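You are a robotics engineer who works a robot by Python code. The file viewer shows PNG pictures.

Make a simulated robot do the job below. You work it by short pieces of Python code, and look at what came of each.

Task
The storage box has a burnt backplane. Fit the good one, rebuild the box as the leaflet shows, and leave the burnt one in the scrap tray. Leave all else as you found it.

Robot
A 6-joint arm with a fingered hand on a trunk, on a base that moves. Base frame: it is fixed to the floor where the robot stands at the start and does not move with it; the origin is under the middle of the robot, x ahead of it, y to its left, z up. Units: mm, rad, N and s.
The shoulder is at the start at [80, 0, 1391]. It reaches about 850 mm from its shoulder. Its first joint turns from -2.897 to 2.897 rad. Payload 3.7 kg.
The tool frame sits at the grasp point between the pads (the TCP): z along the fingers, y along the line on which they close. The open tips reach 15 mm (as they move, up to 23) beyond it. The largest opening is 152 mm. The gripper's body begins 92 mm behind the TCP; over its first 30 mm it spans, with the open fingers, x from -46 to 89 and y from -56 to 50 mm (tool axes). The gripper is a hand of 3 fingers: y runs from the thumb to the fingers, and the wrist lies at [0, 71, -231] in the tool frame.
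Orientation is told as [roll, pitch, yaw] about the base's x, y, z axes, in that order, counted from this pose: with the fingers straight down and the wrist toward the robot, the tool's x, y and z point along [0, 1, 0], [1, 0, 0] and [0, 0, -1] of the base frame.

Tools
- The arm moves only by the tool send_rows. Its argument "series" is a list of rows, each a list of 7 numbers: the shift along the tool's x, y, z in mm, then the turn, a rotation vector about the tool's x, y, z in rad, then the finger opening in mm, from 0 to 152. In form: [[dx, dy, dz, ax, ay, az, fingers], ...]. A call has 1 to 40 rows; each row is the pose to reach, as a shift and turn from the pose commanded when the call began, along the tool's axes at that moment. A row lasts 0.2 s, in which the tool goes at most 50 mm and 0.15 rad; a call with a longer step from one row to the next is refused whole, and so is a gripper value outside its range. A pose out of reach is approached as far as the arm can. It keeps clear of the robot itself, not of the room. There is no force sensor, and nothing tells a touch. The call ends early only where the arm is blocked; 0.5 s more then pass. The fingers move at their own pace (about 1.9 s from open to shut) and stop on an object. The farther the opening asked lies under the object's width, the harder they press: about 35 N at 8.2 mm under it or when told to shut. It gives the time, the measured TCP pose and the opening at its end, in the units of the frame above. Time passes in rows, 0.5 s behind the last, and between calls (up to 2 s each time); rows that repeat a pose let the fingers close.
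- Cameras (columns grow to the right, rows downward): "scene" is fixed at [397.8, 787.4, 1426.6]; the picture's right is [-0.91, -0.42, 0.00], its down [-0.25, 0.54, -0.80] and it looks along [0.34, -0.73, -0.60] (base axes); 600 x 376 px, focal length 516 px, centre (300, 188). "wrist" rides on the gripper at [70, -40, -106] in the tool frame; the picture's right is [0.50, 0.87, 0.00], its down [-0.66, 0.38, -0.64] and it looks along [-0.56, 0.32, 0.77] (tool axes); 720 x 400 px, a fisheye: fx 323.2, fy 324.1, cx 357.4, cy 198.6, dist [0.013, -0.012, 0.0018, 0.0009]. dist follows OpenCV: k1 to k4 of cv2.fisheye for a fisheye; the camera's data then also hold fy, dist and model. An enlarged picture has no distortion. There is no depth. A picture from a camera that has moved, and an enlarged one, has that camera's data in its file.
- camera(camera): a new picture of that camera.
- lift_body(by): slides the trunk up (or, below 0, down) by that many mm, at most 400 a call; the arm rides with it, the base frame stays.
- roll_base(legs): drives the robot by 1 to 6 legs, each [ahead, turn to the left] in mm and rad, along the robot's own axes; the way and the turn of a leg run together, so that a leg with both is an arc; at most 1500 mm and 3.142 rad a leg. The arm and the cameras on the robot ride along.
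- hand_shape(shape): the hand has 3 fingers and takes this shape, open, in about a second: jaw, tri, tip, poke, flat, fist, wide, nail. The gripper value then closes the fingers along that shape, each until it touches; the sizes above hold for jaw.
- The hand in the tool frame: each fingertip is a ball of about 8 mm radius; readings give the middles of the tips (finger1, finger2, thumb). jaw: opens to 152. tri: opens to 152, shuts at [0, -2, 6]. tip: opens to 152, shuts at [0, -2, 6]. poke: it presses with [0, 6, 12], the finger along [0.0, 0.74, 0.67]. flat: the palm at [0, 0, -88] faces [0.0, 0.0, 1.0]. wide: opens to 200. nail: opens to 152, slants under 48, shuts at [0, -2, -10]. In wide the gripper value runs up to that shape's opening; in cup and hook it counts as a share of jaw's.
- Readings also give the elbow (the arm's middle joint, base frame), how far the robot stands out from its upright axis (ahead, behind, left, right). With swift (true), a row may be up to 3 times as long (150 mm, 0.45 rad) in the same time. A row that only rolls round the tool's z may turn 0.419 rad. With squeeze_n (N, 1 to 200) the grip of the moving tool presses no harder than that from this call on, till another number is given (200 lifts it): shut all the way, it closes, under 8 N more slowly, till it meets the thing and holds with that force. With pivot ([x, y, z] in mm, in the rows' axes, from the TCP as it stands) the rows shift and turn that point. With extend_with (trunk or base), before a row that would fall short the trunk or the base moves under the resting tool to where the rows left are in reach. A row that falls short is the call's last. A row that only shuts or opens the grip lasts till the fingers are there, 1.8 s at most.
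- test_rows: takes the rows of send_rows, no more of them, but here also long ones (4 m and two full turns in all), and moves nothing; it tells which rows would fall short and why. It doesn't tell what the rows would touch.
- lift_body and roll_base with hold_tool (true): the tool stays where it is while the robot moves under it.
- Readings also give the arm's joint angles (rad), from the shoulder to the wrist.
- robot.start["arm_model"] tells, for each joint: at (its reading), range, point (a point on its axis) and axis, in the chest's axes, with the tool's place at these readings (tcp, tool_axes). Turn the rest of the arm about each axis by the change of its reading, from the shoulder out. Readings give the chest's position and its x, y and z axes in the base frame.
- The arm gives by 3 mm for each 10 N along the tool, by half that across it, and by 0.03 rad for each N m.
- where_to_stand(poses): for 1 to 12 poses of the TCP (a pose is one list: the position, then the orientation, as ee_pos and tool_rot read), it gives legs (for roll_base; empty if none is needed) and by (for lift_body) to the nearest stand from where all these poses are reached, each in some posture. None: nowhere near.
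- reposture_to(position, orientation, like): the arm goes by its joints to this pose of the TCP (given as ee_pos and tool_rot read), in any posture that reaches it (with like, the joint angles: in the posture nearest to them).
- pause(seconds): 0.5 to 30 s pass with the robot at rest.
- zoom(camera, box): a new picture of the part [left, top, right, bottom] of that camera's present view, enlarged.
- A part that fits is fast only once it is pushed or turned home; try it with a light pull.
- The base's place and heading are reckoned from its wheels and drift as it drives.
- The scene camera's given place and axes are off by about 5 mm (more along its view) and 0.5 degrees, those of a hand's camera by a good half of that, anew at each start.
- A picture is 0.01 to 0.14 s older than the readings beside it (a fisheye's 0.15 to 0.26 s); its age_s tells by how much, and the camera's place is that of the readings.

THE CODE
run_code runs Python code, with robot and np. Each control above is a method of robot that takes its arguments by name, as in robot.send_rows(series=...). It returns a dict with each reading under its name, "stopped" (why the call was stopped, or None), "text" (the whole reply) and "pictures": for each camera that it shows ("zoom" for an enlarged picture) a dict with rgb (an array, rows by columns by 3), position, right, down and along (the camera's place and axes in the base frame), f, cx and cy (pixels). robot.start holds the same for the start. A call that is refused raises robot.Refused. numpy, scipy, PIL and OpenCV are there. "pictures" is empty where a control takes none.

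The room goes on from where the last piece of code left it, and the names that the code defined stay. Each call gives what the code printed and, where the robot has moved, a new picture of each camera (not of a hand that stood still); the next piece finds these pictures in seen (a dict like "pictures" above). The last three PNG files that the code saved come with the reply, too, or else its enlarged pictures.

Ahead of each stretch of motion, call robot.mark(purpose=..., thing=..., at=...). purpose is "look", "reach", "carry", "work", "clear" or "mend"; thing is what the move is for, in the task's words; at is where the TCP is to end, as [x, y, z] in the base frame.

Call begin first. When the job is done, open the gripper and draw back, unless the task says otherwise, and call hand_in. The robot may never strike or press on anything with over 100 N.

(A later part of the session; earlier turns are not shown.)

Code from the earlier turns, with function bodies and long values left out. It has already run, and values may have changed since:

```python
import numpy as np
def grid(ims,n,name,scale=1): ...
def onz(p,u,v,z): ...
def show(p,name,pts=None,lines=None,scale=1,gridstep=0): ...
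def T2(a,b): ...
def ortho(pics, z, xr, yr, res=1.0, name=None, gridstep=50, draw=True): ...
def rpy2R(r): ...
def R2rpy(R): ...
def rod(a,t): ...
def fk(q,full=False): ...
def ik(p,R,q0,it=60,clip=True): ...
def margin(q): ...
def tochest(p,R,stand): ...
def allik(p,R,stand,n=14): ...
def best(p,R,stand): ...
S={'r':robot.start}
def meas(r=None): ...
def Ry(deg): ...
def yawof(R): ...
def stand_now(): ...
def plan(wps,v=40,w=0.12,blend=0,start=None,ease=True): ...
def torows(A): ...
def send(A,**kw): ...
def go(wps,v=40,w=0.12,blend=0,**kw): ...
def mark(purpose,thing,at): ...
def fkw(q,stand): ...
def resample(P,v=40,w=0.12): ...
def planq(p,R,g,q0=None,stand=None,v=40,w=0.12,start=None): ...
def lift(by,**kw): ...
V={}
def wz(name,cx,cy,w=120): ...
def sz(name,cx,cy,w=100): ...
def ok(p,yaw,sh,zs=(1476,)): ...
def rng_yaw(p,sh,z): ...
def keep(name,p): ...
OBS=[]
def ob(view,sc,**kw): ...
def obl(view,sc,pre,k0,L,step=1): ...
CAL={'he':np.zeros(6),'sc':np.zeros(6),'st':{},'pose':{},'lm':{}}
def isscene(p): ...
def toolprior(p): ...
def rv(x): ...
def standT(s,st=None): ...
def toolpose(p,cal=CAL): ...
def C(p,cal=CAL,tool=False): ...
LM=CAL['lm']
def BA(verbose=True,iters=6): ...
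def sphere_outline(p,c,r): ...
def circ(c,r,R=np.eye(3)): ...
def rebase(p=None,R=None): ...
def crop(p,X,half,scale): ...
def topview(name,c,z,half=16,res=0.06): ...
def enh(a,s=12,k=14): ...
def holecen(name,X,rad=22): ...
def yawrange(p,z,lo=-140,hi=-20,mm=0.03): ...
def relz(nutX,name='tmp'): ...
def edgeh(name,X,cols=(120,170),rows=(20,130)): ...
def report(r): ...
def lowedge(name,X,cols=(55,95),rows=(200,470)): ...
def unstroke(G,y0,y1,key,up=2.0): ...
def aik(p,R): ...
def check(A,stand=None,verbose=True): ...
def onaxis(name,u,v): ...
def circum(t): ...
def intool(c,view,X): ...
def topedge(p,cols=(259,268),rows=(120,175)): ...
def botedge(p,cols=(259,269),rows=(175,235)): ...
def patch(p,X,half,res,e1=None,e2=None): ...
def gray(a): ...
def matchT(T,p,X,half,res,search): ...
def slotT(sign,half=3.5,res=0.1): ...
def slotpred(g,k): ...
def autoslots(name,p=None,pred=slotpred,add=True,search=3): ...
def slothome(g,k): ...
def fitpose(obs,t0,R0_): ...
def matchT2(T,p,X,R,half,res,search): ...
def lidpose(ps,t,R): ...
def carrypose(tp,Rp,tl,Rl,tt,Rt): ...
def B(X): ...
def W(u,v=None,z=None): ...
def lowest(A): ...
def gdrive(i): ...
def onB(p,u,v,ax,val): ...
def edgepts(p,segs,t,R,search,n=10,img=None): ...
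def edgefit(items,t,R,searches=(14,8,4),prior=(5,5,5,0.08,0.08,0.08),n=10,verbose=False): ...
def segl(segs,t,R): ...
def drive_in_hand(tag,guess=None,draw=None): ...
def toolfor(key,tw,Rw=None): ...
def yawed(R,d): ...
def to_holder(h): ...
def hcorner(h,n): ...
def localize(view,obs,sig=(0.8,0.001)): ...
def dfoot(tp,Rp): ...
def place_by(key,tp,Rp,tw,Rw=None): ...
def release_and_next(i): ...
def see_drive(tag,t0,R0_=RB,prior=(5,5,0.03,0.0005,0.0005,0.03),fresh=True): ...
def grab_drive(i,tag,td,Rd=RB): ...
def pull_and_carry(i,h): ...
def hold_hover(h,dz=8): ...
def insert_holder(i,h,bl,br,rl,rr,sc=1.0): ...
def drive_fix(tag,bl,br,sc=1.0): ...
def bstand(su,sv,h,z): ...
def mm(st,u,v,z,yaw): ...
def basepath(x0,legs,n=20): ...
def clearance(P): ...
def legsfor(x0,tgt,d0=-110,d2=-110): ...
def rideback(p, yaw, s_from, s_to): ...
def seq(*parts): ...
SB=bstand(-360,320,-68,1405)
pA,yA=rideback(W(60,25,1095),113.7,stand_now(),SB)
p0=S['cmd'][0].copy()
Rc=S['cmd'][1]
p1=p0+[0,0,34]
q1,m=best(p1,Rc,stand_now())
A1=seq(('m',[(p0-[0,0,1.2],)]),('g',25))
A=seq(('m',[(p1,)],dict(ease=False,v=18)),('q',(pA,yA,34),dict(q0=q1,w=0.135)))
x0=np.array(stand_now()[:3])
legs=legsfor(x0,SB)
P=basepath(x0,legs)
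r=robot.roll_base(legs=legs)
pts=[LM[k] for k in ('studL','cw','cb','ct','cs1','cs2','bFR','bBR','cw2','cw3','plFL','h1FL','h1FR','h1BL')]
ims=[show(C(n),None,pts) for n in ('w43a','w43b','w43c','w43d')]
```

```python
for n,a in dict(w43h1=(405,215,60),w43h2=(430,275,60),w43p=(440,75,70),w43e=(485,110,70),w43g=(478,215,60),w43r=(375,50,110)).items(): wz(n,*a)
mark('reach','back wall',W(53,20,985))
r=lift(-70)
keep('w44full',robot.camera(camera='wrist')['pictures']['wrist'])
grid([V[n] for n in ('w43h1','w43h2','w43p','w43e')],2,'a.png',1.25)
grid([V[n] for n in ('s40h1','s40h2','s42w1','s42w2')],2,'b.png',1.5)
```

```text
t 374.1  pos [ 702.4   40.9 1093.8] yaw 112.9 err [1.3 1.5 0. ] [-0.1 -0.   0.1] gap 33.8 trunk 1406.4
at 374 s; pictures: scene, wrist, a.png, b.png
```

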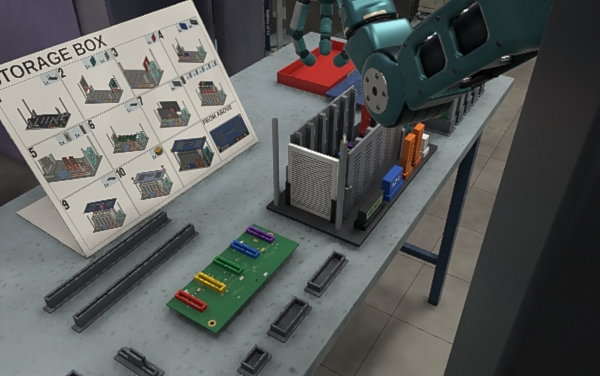

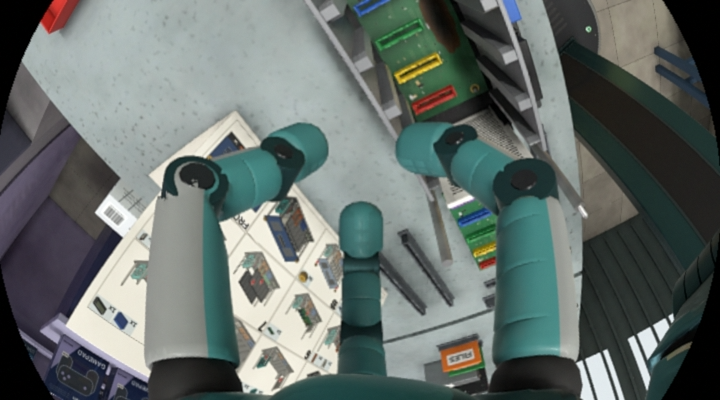

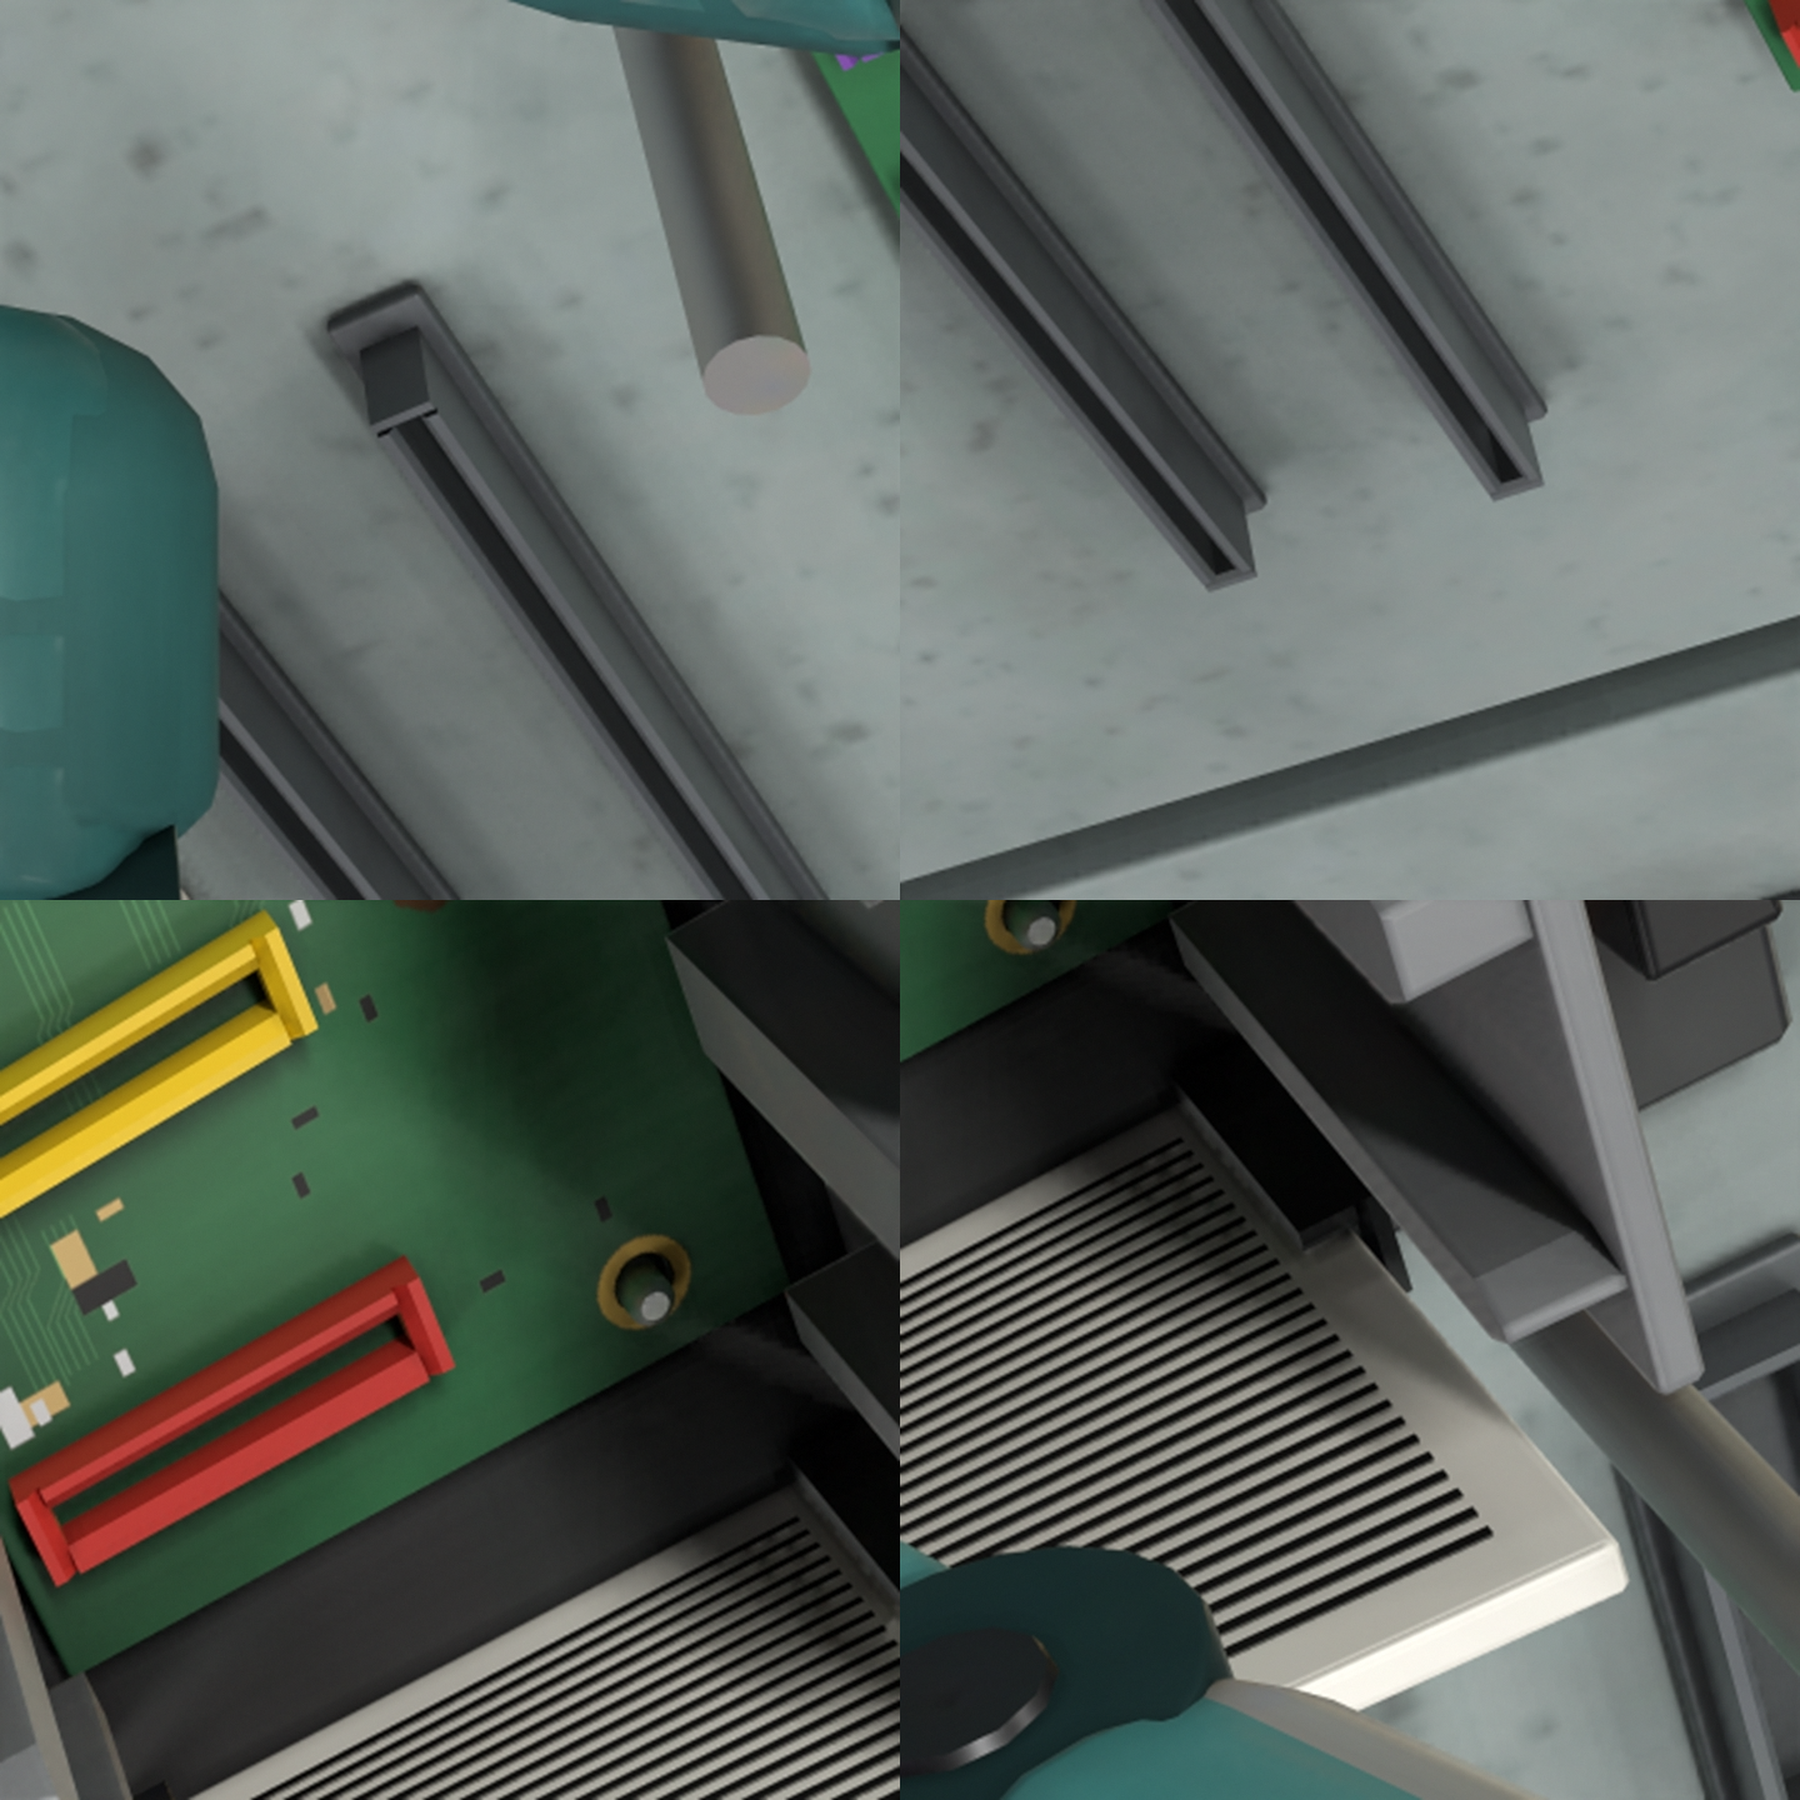

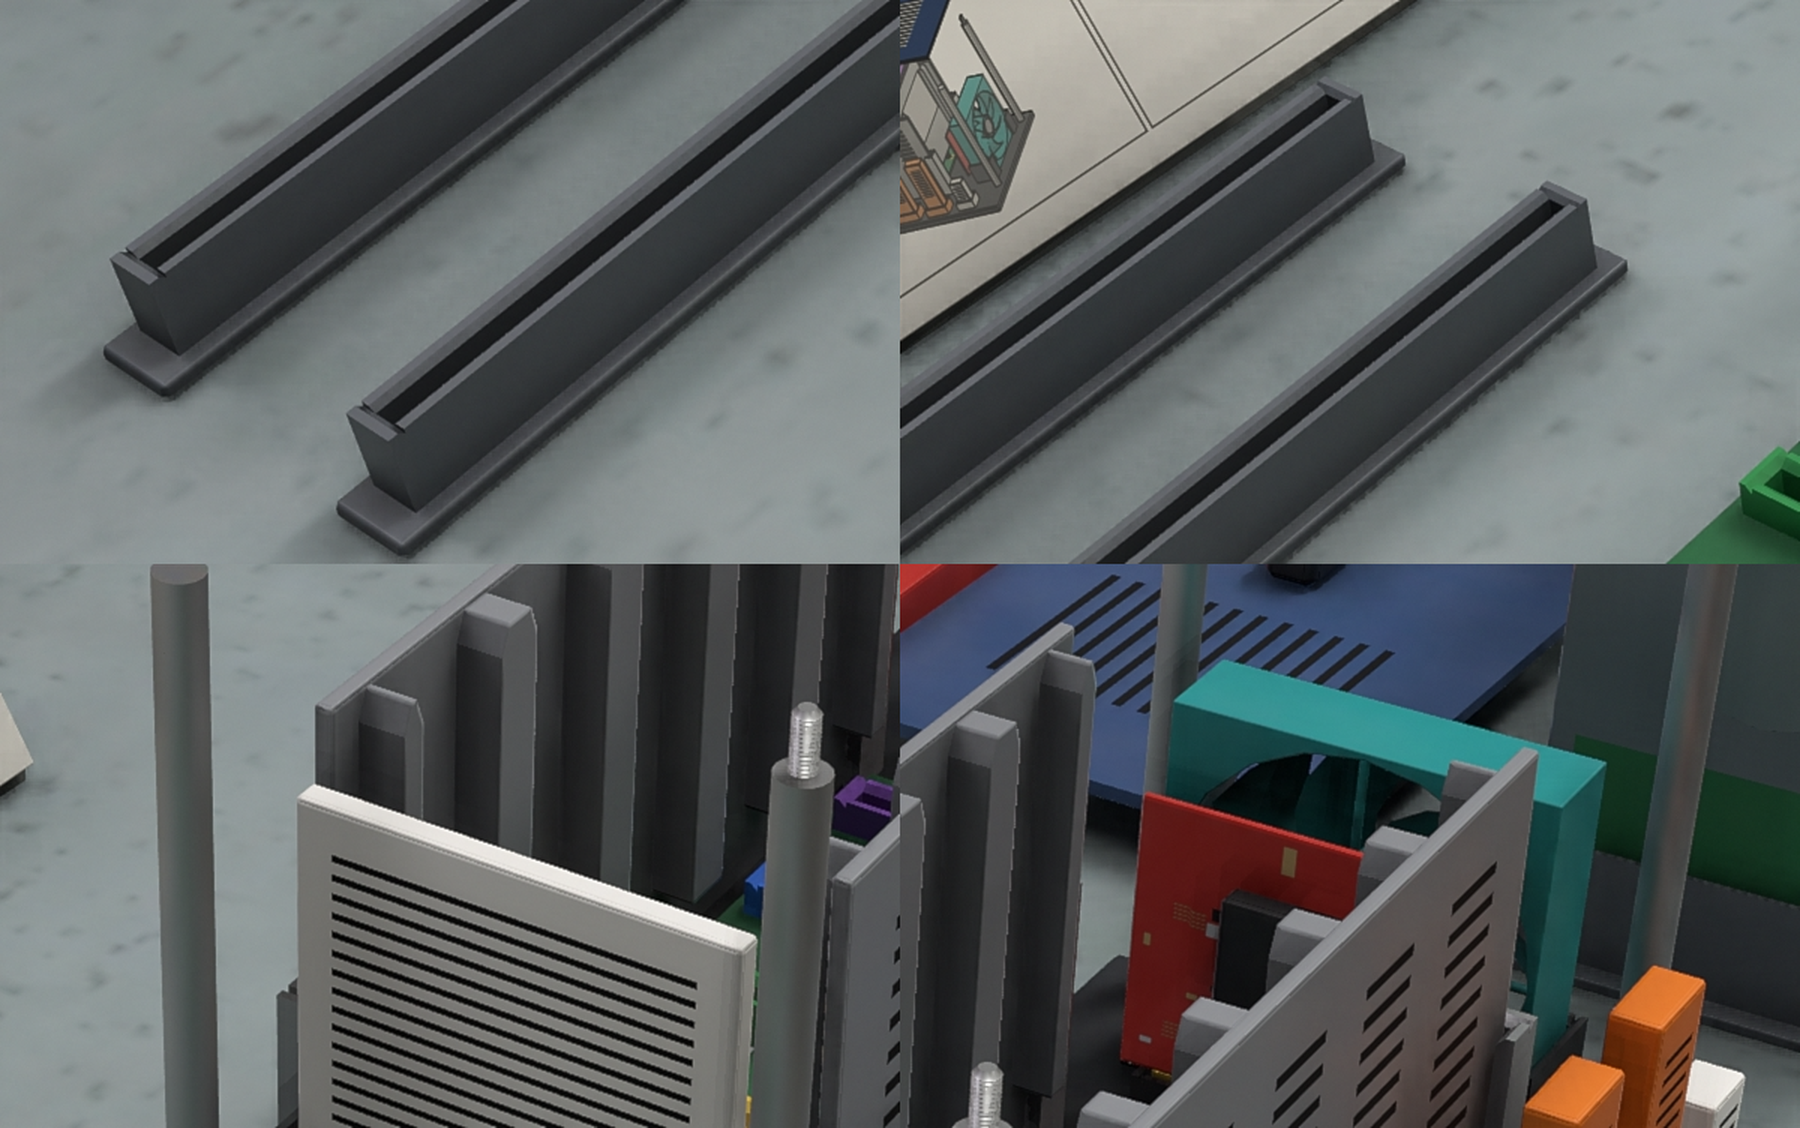

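```python
ob('w43h1',1.25,nRB=(369,423),nRF=(432,401),postBL=(757,375))
ob('w43h2',1.25,nLB=(595,500),nLF=(644,485),fLB=(310,591),fLF=(357,575))
ob('w43p',1.25,pinL=(654,405));ob('w43e',1.25,fwL=(783,480),pinL=(141,31))
ob('s40h1',1.5,fLB=(110,259),fLF=(153,286),nLB=(346,414),nLF=(392,443))
ob('s40h2',1.5,fRB=(426,81),fRF=(462,97),nRB=(648,181),nRF=(688,201))
ob('s40',2,postBL=(80,250));ob('s42w1',1.5,fwL=(843,318),bwL=(324,145),studL=(807,142));ob('s42w2',1.5,bwR=(168,62),fwR=(631,187))
ob('w43d',1.3,plFL=(1393-936,1316-936),h1FR=(1400-936,1400-936))
for n,a in dict(w44h1=(425,250,70),w44h2=(436,300,60),w44p=(455,90,80),w44e=(555,175,100),w44r=(365,55,130),w44g=(478,235,80)).items(): wz(n,*a)
grid([V[n] for n in ('w44h1','w44h2','w44p','w44e')],2,'a.png',1.25)
grid([V[n] for n in ('w44r','w44g','w43r','w43g')],2,'b.png',1.25)
show(V['s42b'],'c.png',scale=2.5)
```

```text
at 374 s; pictures: a.png, b.png, c.png
```

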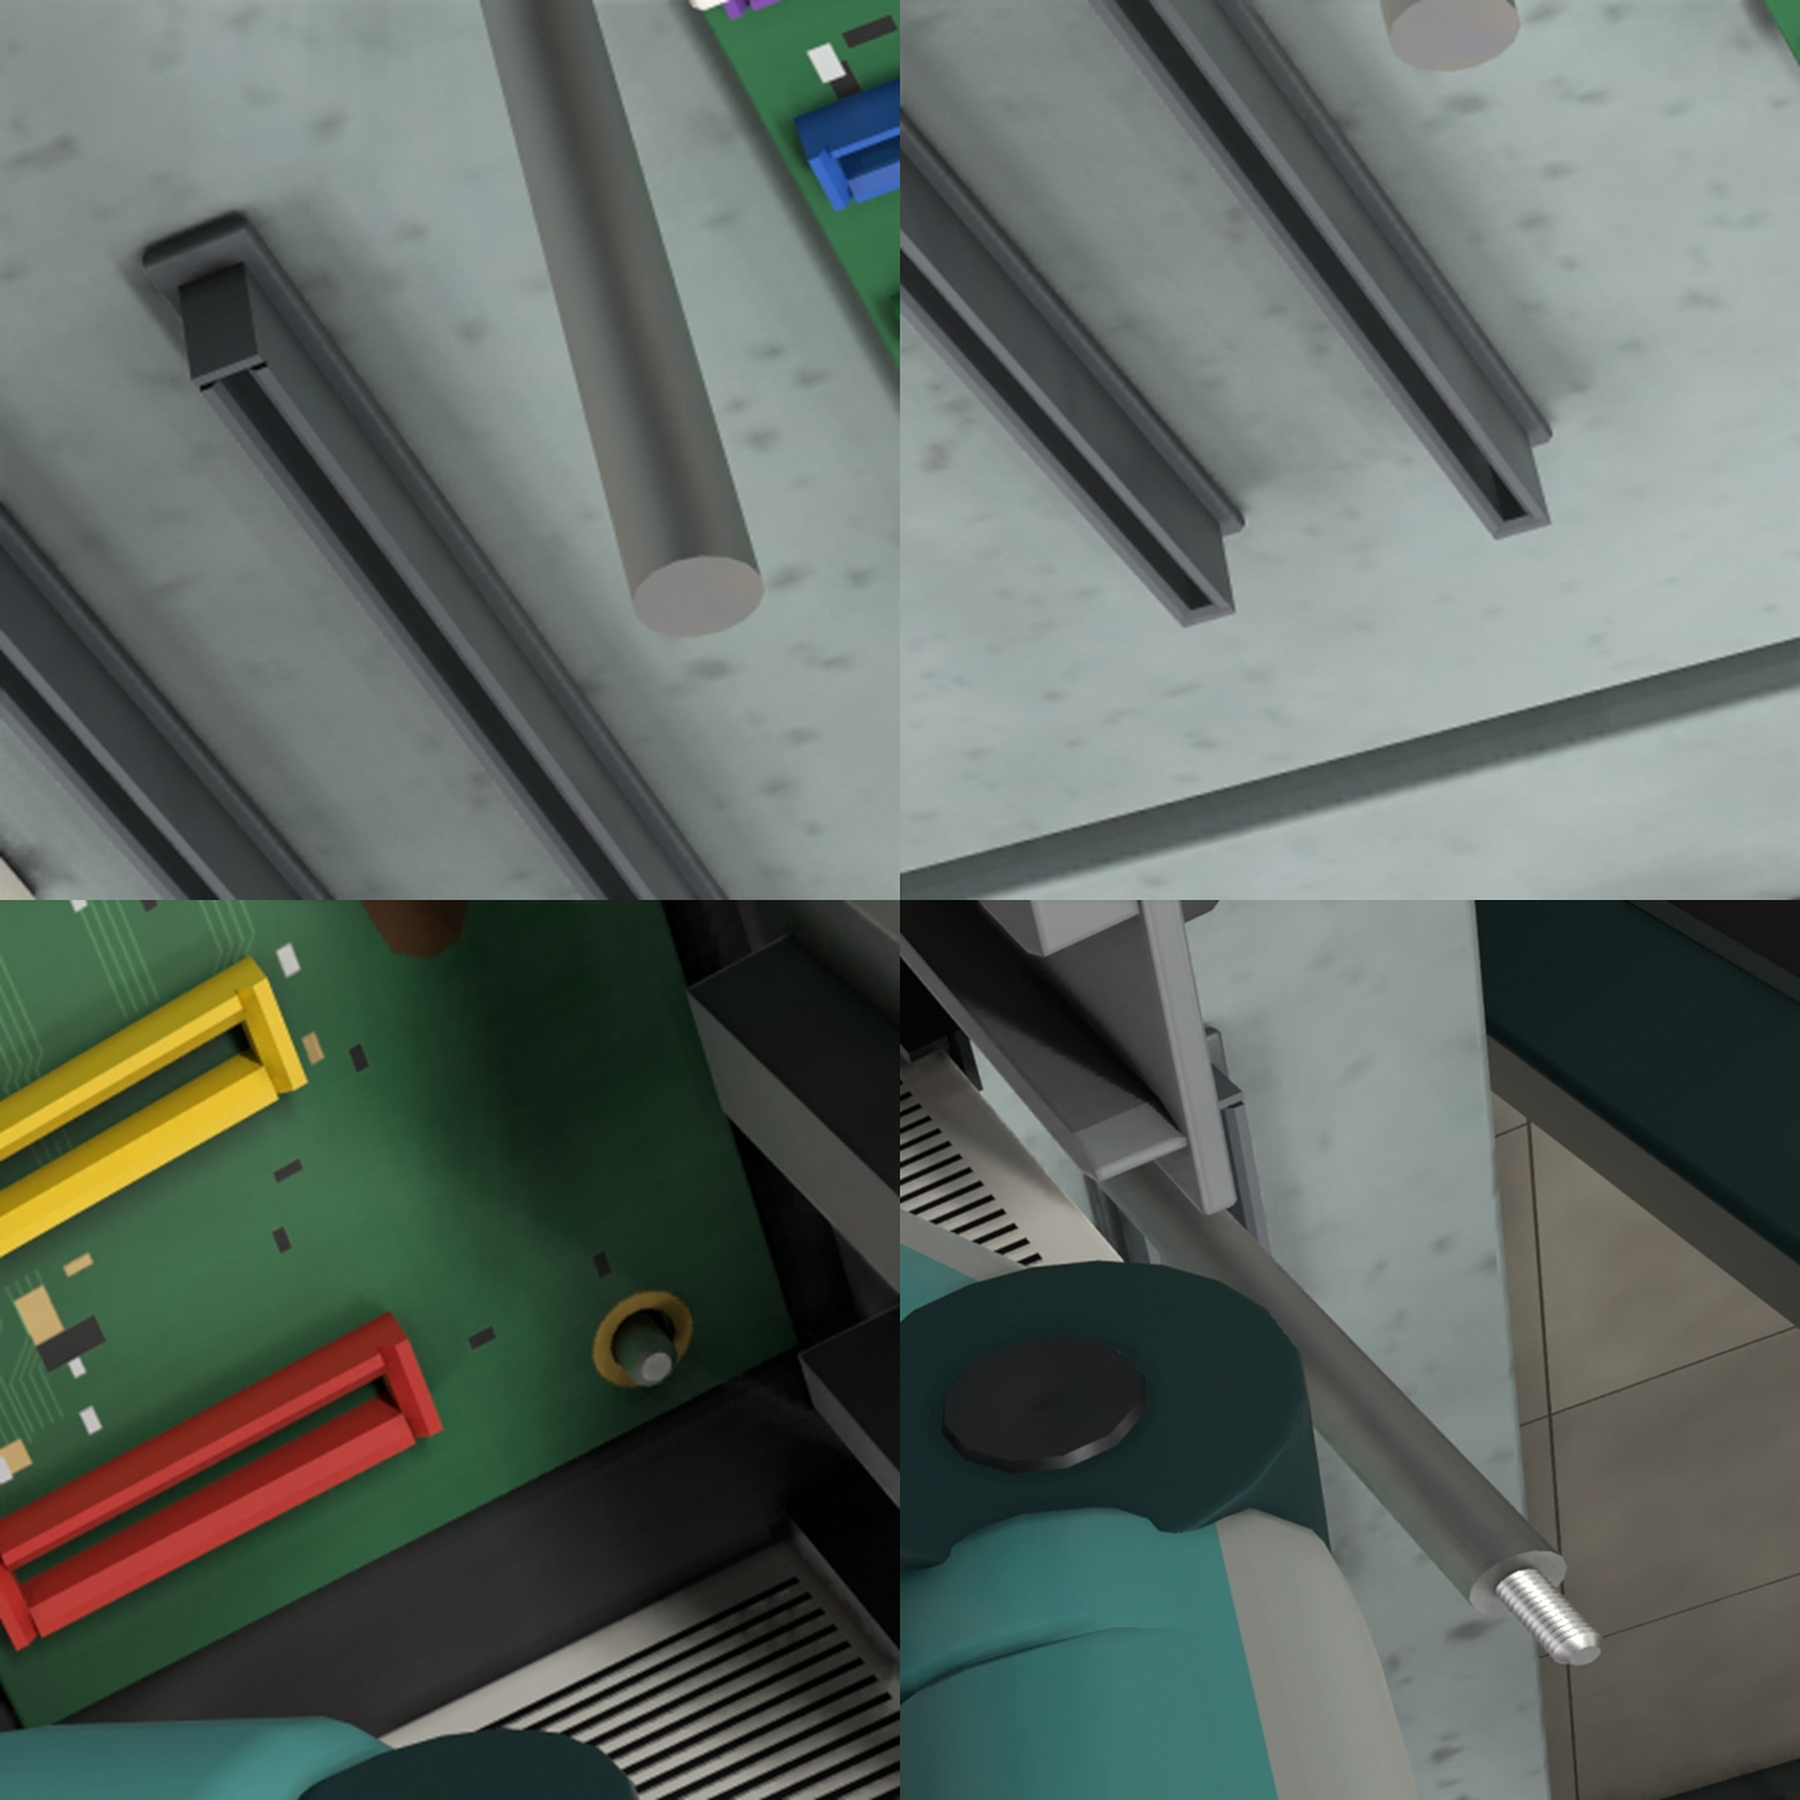

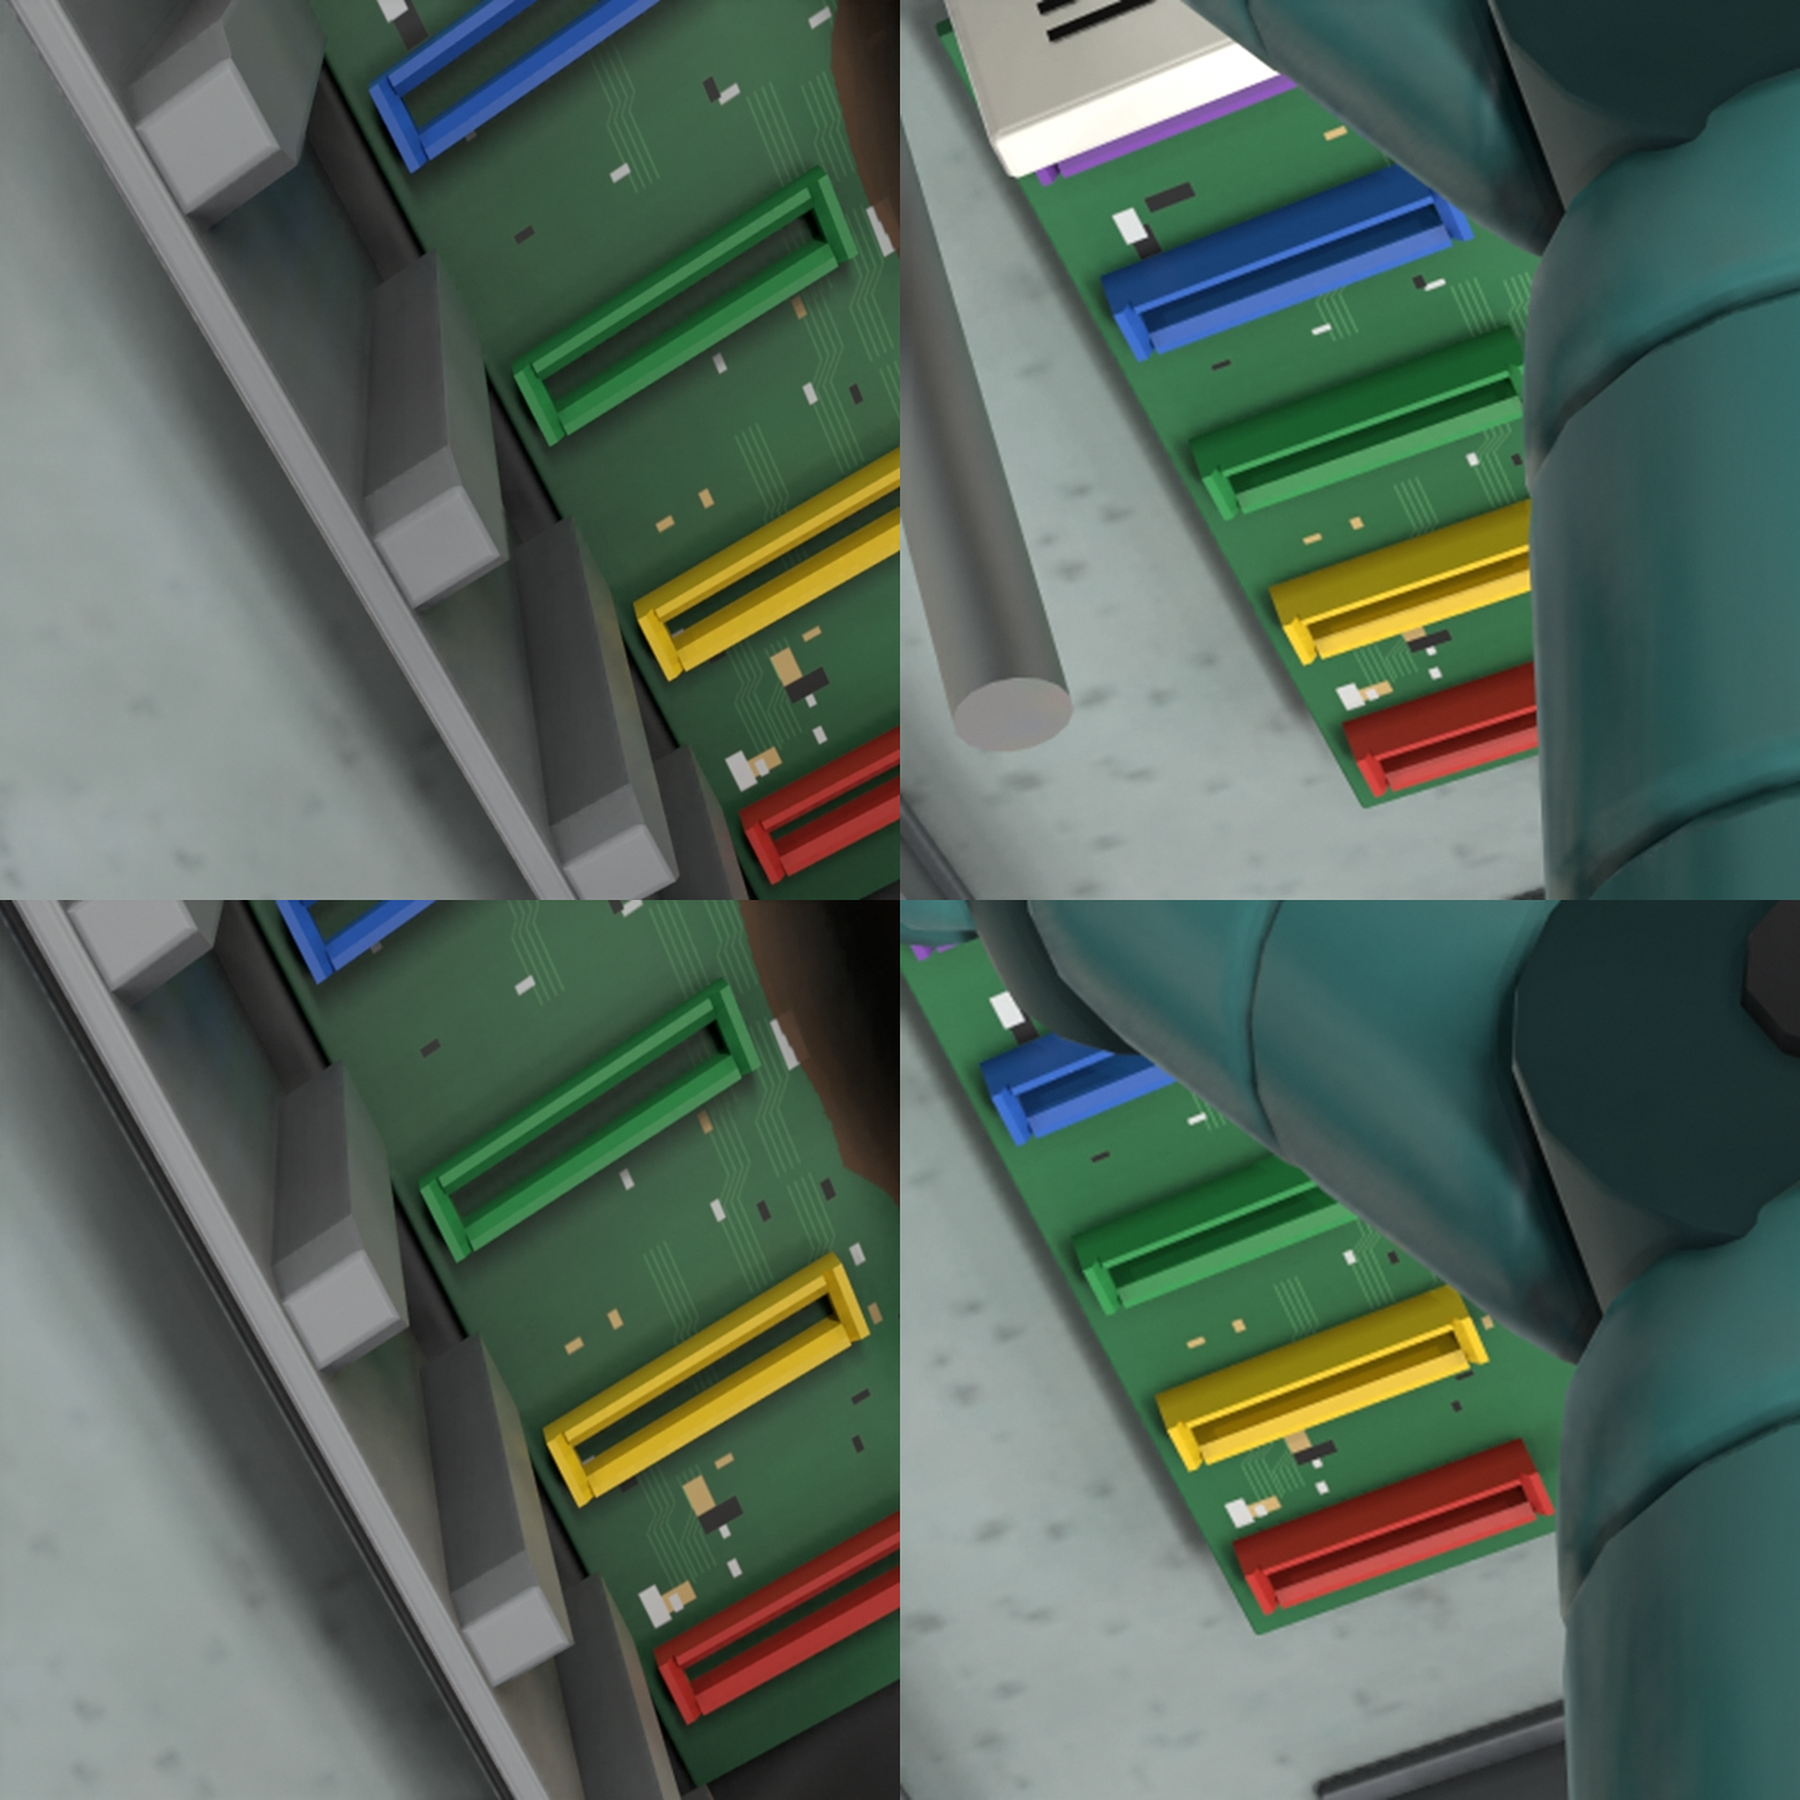

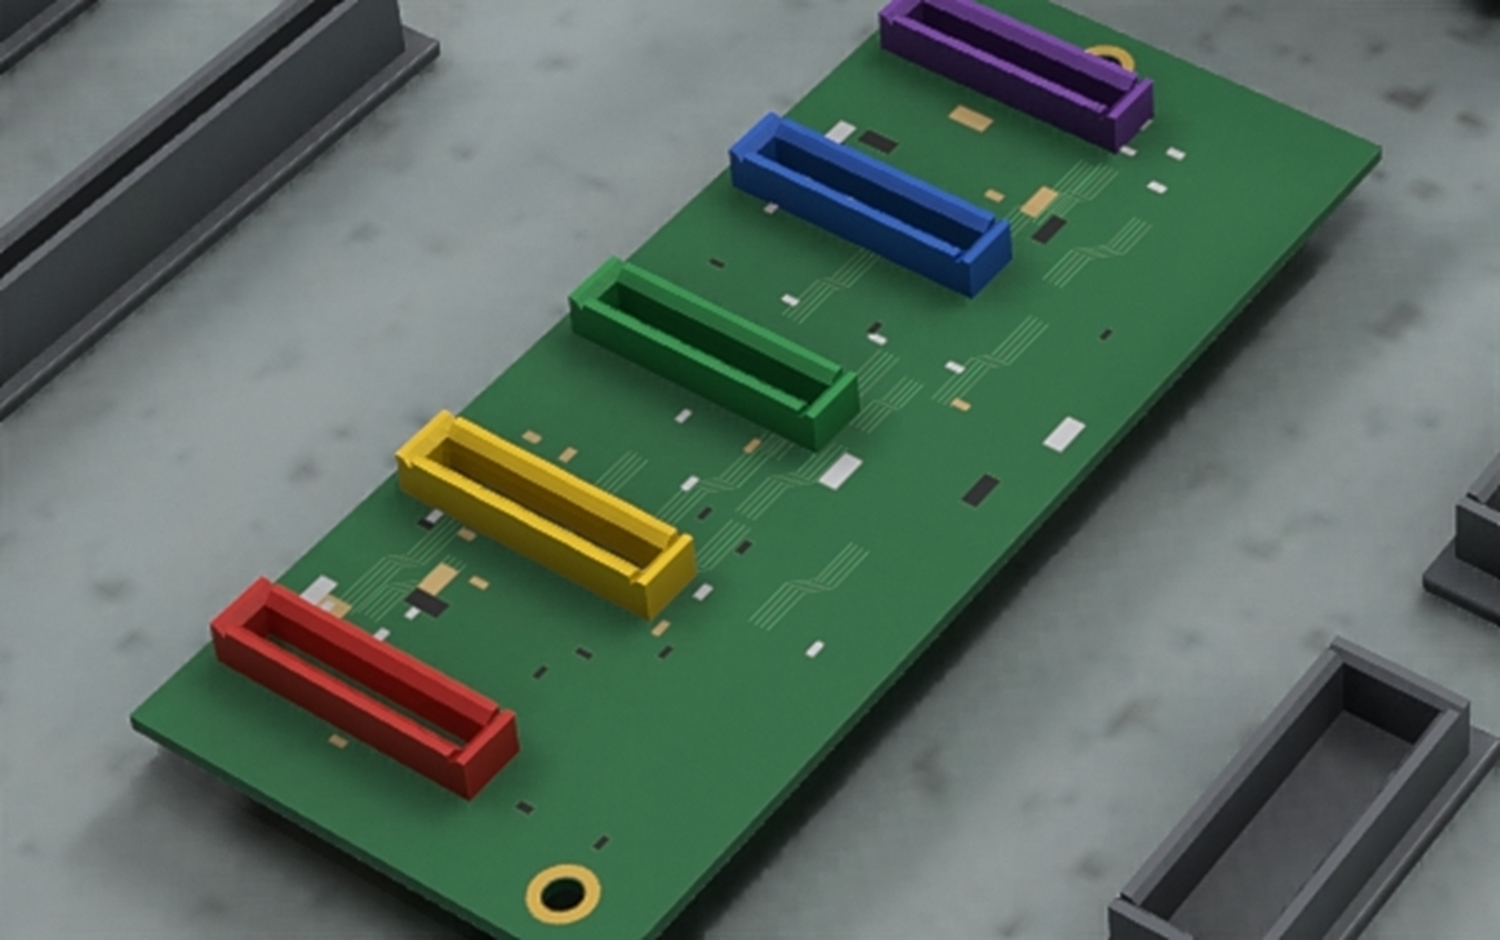

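```python
ob('w44h1',1.25,nRB=(191,380),nRF=(260,357),postBL=(699,596))
ob('w44h2',1.25,nLB=(597,539),nLF=(651,523),fLB=(286,627),fLF=(336,611))
ob('w44p',1.25,pinL=(656,465));ob('w44e',1.25,fwL=(319,303),studL=(685,754))
ob('s42b',2.5,g1=(840,131),g2=(878,142),g3=(716,263),g4=(790,300),g5=(532,437),g6=(568,454),g7=(689,483),g8=(994,195),g9=(877,339),g10=(705,513),gBL=(131,716),bFR=(1382,149),cw=(1064,435),cb=(980,490),ct=(970,119),cw2=(841,470),cw3=(814,650),cs1=(1176,154),cs2=(1157,187))
ob('w44g',1.25,g1=(230,226),g2=(270,197),g3=(321,365),g4=(421,330),g5=(412,539),g6=(456,523),g7=(573,459),g8=(435,133),g9=(535,285),g10=(617,459),gBL=(465,807))
ob('w43g',1.25,g1=(108,110),g3=(200,257),g4=(297,219),g5=(296,442),g6=(339,426),g7=(450,357),g10=(493,358),gBL=(358,734))
ob('w44r',1.25,rb0=(438,543),rbm40=(210,135));ob('w43r',1.25,rb0=(343,412),rb40=(517,736))
ob('s40',2,rb40=(461,209),rb0=(552,136),rbm40=(637,68))
import time;t=time.time();BA();print(time.time()-t)
print(LM is CAL['lm'])
for k in 'nRB nRF nLB nLF fLB fLF postBL studL pinL fwL rb40 rb0 rbm40 g1 g3 g5 g7 g9 gBL bFR cw'.split(): print(k,B(LM[k]).round(1),CAL['sd']['lm'][k].round(1))
```

```text
it 1 chi img 146.1 752 prior 109.7 he [ 0.06 -2.67 -0.33] [ 0.06 -0.09 -0.14] sd [0.27 0.29 1.81] [0.03 0.03 0.04]
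sc [-17.99   6.85  -2.71] [-0.34  0.3   1.12]
stands {0: ([-3.3, 12.0], 1.44), 2: ([-1.7, 1.4], -0.03)}
w14 [('lidBR', 2.5)]
2.3011932373046875
True
nRB [144.9 286.8 881.5] [0.4 0.5 1.9]
nRF [134.3 287.2 881.7] [0.4 0.5 1.9]
nLB [144.6 512.2 881.2] [0.6 0.7 1.9]
nLF [134.3 512.  881.1] [0.6 0.7 1.9]
fLB [204.6 512.3 881.3] [0.6 0.7 1.9]
fLF [194.3 512.  881. ] [0.6 0.7 1.9]
postBL [  59.5  161.3 1038.2] [0.4 0.4 1.8]
studL [ -60.4  161.3 1050.1] [0.2 0.3 1.8]
pinL [-29.9 108.5 888.4] [0.3 0.9 2.6]
fwL [-52.7 127.4 996.1] [0.3 0.3 1.8]
rb40 [ 45.4  39.2 995.7] [0.4 0.4 1.9]
rb0 [ 45.5  -0.7 995.6] [0.4 0.4 1.9]
rbm40 [ 45.5 -40.6 995.7] [0.4 0.5 1.9]
g1 [ 47.6 275.6 879.6] [0.4 0.4 1.9]
g3 [ 45.5 310.5 878.8] [0.4 0.5 1.9]
g5 [ 45.3 355.7 878.8] [0.4 0.5 1.9]
g7 [ 18.8 350.1 878.8] [0.4 0.5 1.9]
g9 [ 13.6 310.2 878.9] [0.4 0.5 1.9]
gBL [ 58.1 429.2 878.2] [0.5 0.6 1.9]
bFR [-29.2 229.4 878.1] [0.3 0.4 1.9]
cw [-23.2 310.9 878.8] [0.3 0.4 1.9]
at 374 s; pictures: none, as the robot has not moved
```

```python
def rep(X):
    Rz,tz=standT(S['stand']);return Rz.T@(np.array(X,float)-tz)
def repR(R): return standT(S['stand'])[0].T@R
def unrep(X):
    Rz,tz=standT(S['stand']);return Rz@np.array(X,float)+tz
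def Wr(u,v,z): return rep(W(u,v,z))
def Yr(y): return repR(Ry(y))
OBST=[(-60.5,161.6,1050),(60.5,-162.6,1050),(60,161.5,1038),(-60,-162,1038),(-53,20,996),(-53,127,996),(0,150,995),(-50,-260,1019),(-50,-370,1019),(-50,-480,1019),(352,200,1128),(352,400,1128)]
def armclear(A,stand=None):
    st=stand or stand_now();out=(1e9,)
    for i,(p,R,g) in enumerate(A):
        q,m=best(p,R,st);_,_,pts,_=fk(q,True);Rz=rod([0,0,1],st[2]);pts=pts@Rz.T+[st[0],st[1],st[3]]
        el=pts[2];wr=pts[4];sh=pts[1]
        for o in OBST:
            X=Wr(*o)
            for a,b in((sh,el),(el,wr)):
                s=np.clip((X-a)@(b-a)/((b-a)@(b-a)),0,1);d=np.linalg.norm(X-a-s*(b-a))
                if d<out[0]: out=(round(d),i,o,B(el).round().tolist())
    return out
for v,k in(('s42w1','bwL'),('s42w2','bwR'),('s42w2','fwR'),('s42w1','fwL')):
    o=[o for o in OBS if o[0]==v and o[1]==k][0];print(k,B(onz(C(v),o[2],o[3],996.1)).round(1))
for uv in((12,0),(54,0),(533,893),(570,893)): print(B(onz(C('w44r'),uv[0]/1.25,uv[1]/1.25,996.1)).round(1))
for nm,P in dict(bw=(57,20,981),fw=(-45,40,978),burnt=(-3,20,892),good=(8,330,892),far=(203,400,975)).items(): print(nm,armclear([(Wr(*P),Yr(113.7),0)]))
print(S['r']['elbow'],armclear([(*S['cmd'],0)]))
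```

```text
bwL [ 52.6 127.6 996.1]
bwR [ 52.8 -89.7 996.1]
fwR [-52.1 -89.8 996.1]
fwL [-52.5 127.3 996.1]
[ 54.3 -57.2 996.1]
[ 51.3 -55.4 996.1]
[ 54.8  36.4 996.1]
[ 51.3  38.5 996.1]
bw (119, 0, (-60.5, 161.6, 1050), [-188.0, 213.0, 1126.0])
fw (143, 0, (-60.5, 161.6, 1050), [-262.0, 244.0, 1084.0])
burnt (82, 0, (-60.5, 161.6, 1050), [-247.0, 237.0, 1091.0])
good (224, 0, (-60.5, 161.6, 1050), [-279.0, 334.0, 1072.0])
far (209, 0, (352, 400, 1128), [-86.0, 391.0, 1207.0])
[510.9, 235.8, 1162.0] (148, 0, (-60.5, 161.6, 1050), [-152.0, 188.0, 1162.0])
at 374 s; pictures: none, as the robot has not moved
```

```python
YW=113.7
PB=Wr(56.5,19.3,981)
A=plan([(Wr(57.5,19.3,1035),Yr(YW)),(Wr(57.5,19.3,1014),)],v=30,blend=0.5);assert check(A)
mark('reach','back wall',PB);r=send(A)
keep('w45full',robot.camera(camera='wrist')['pictures']['wrist']);wz('w45',370,140,200);sz('s45',325,105,100)
t,R=toolpose(V['w45']);print(B(t),[B(t+R@np.array(f)).round(1) for f in r['fingertips']])
L=[[W(u,v,996.1) for v in np.linspace(-89,127,30)] for u in(51.3,54.5)]
show(C('w45'),'a.png',[LM[k] for k in('rb0','rb40')],L,1.4);show(C('s45'),'b.png',[t+R@np.array(f) for f in r['fingertips']],L,2)
```

```text
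rows 4 min margin 0.21 at 0 max joint step 0.08
t 375.3  pos [ 702.4   44.7 1012.7] yaw 113.5 err [ 0.1  1.4 -1.3] [ 0.2  0.1 -0.2] gap 33.8 trunk 1406.5
[  57.83   20.67 1012.65] [array([  32.3,   21.5, 1006.9]), array([  72.1,   42.2, 1006.6]), array([  70.1,   -1. , 1006.7])]
at 375 s; pictures: scene, wrist, a.png, b.png
```

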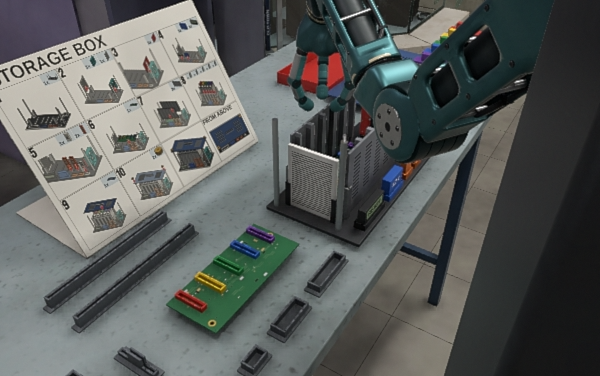

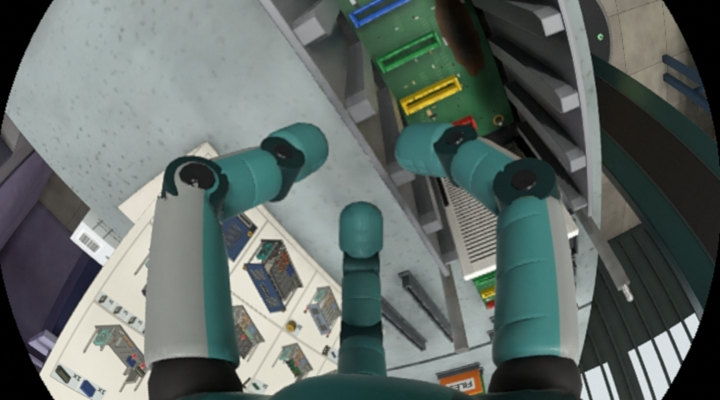

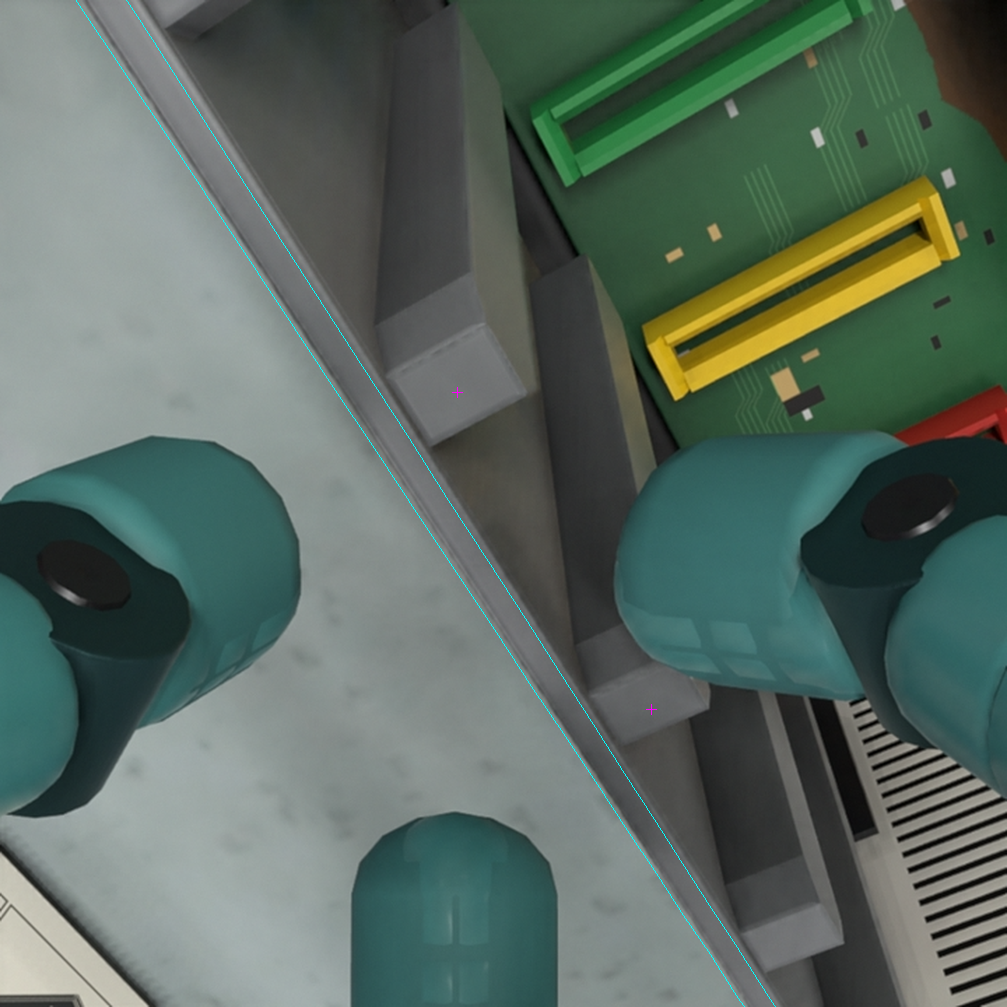

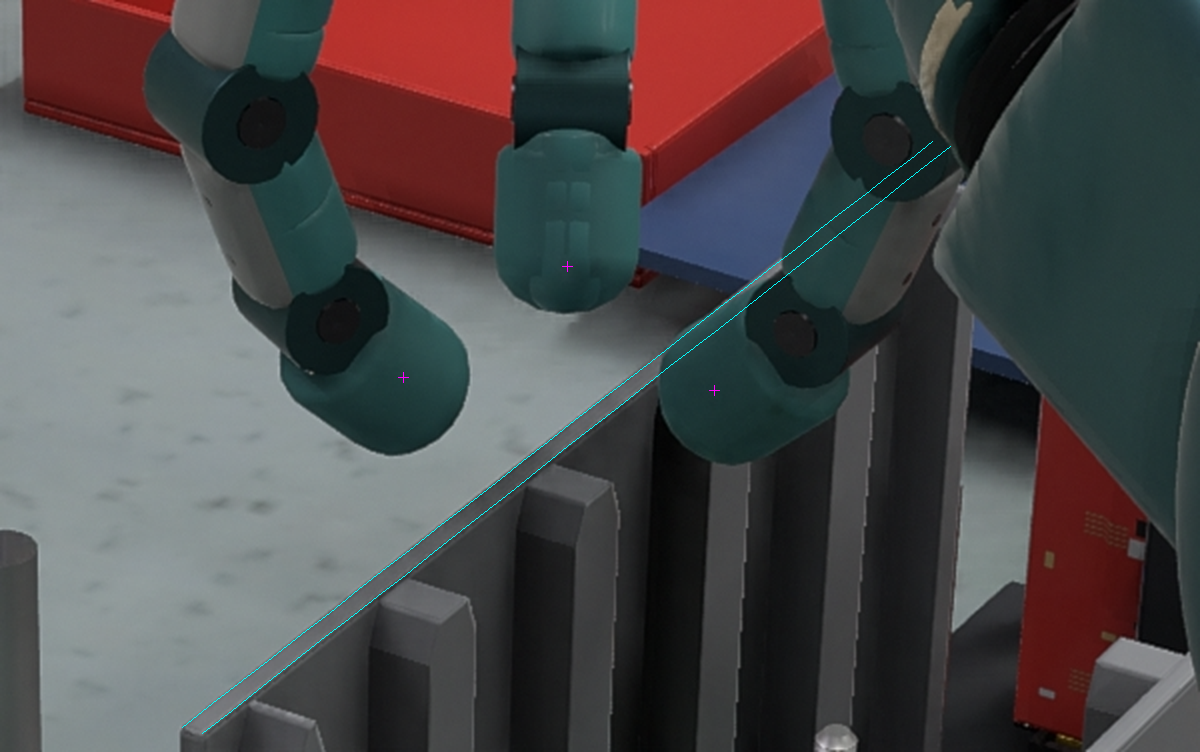

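```python
PB=Wr(56.5,18.4,982.5)
A=seq(('m',[(PB,)],dict(v=18)),('g',5));assert check(A)
r=send(A,squeeze_n=22);print(r['fingertips'])
wz('w46',370,140,200);wz('w46l',450,300,160);sz('s46',325,125,120)
t,R=toolpose(V['w46']);print(B(t),[B(t+R@np.array(f)).round(1) for f in r['fingertips']])
show(C('w46'),'a.png',[LM[k] for k in('rb0','rb40')],L,1.4);show(C('s46'),'b.png',[t+R@np.array(f) for f in r['fingertips']],L,2)
```

```text
rows 4 min margin 0.27 at 0 max joint step 0.05
t 378.2  pos [702.   43.  982.7] yaw 113.5 err [0.8 0.5 0.2] [ 0.2  0.1 -0.2] gap 12.6 trunk 1406.5
[[10.1, 5.3, 3.2], [-6.1, 3.9, 3.4], [0.1, -7.0, 2.2]]
[ 57.33  18.88 982.54] [array([ 45.9,  18.5, 979.3]), array([ 60.7,  25.3, 979.1]), array([ 60.7,  12.8, 980.3])]
at 378 s; pictures: scene, wrist, a.png, b.png
```

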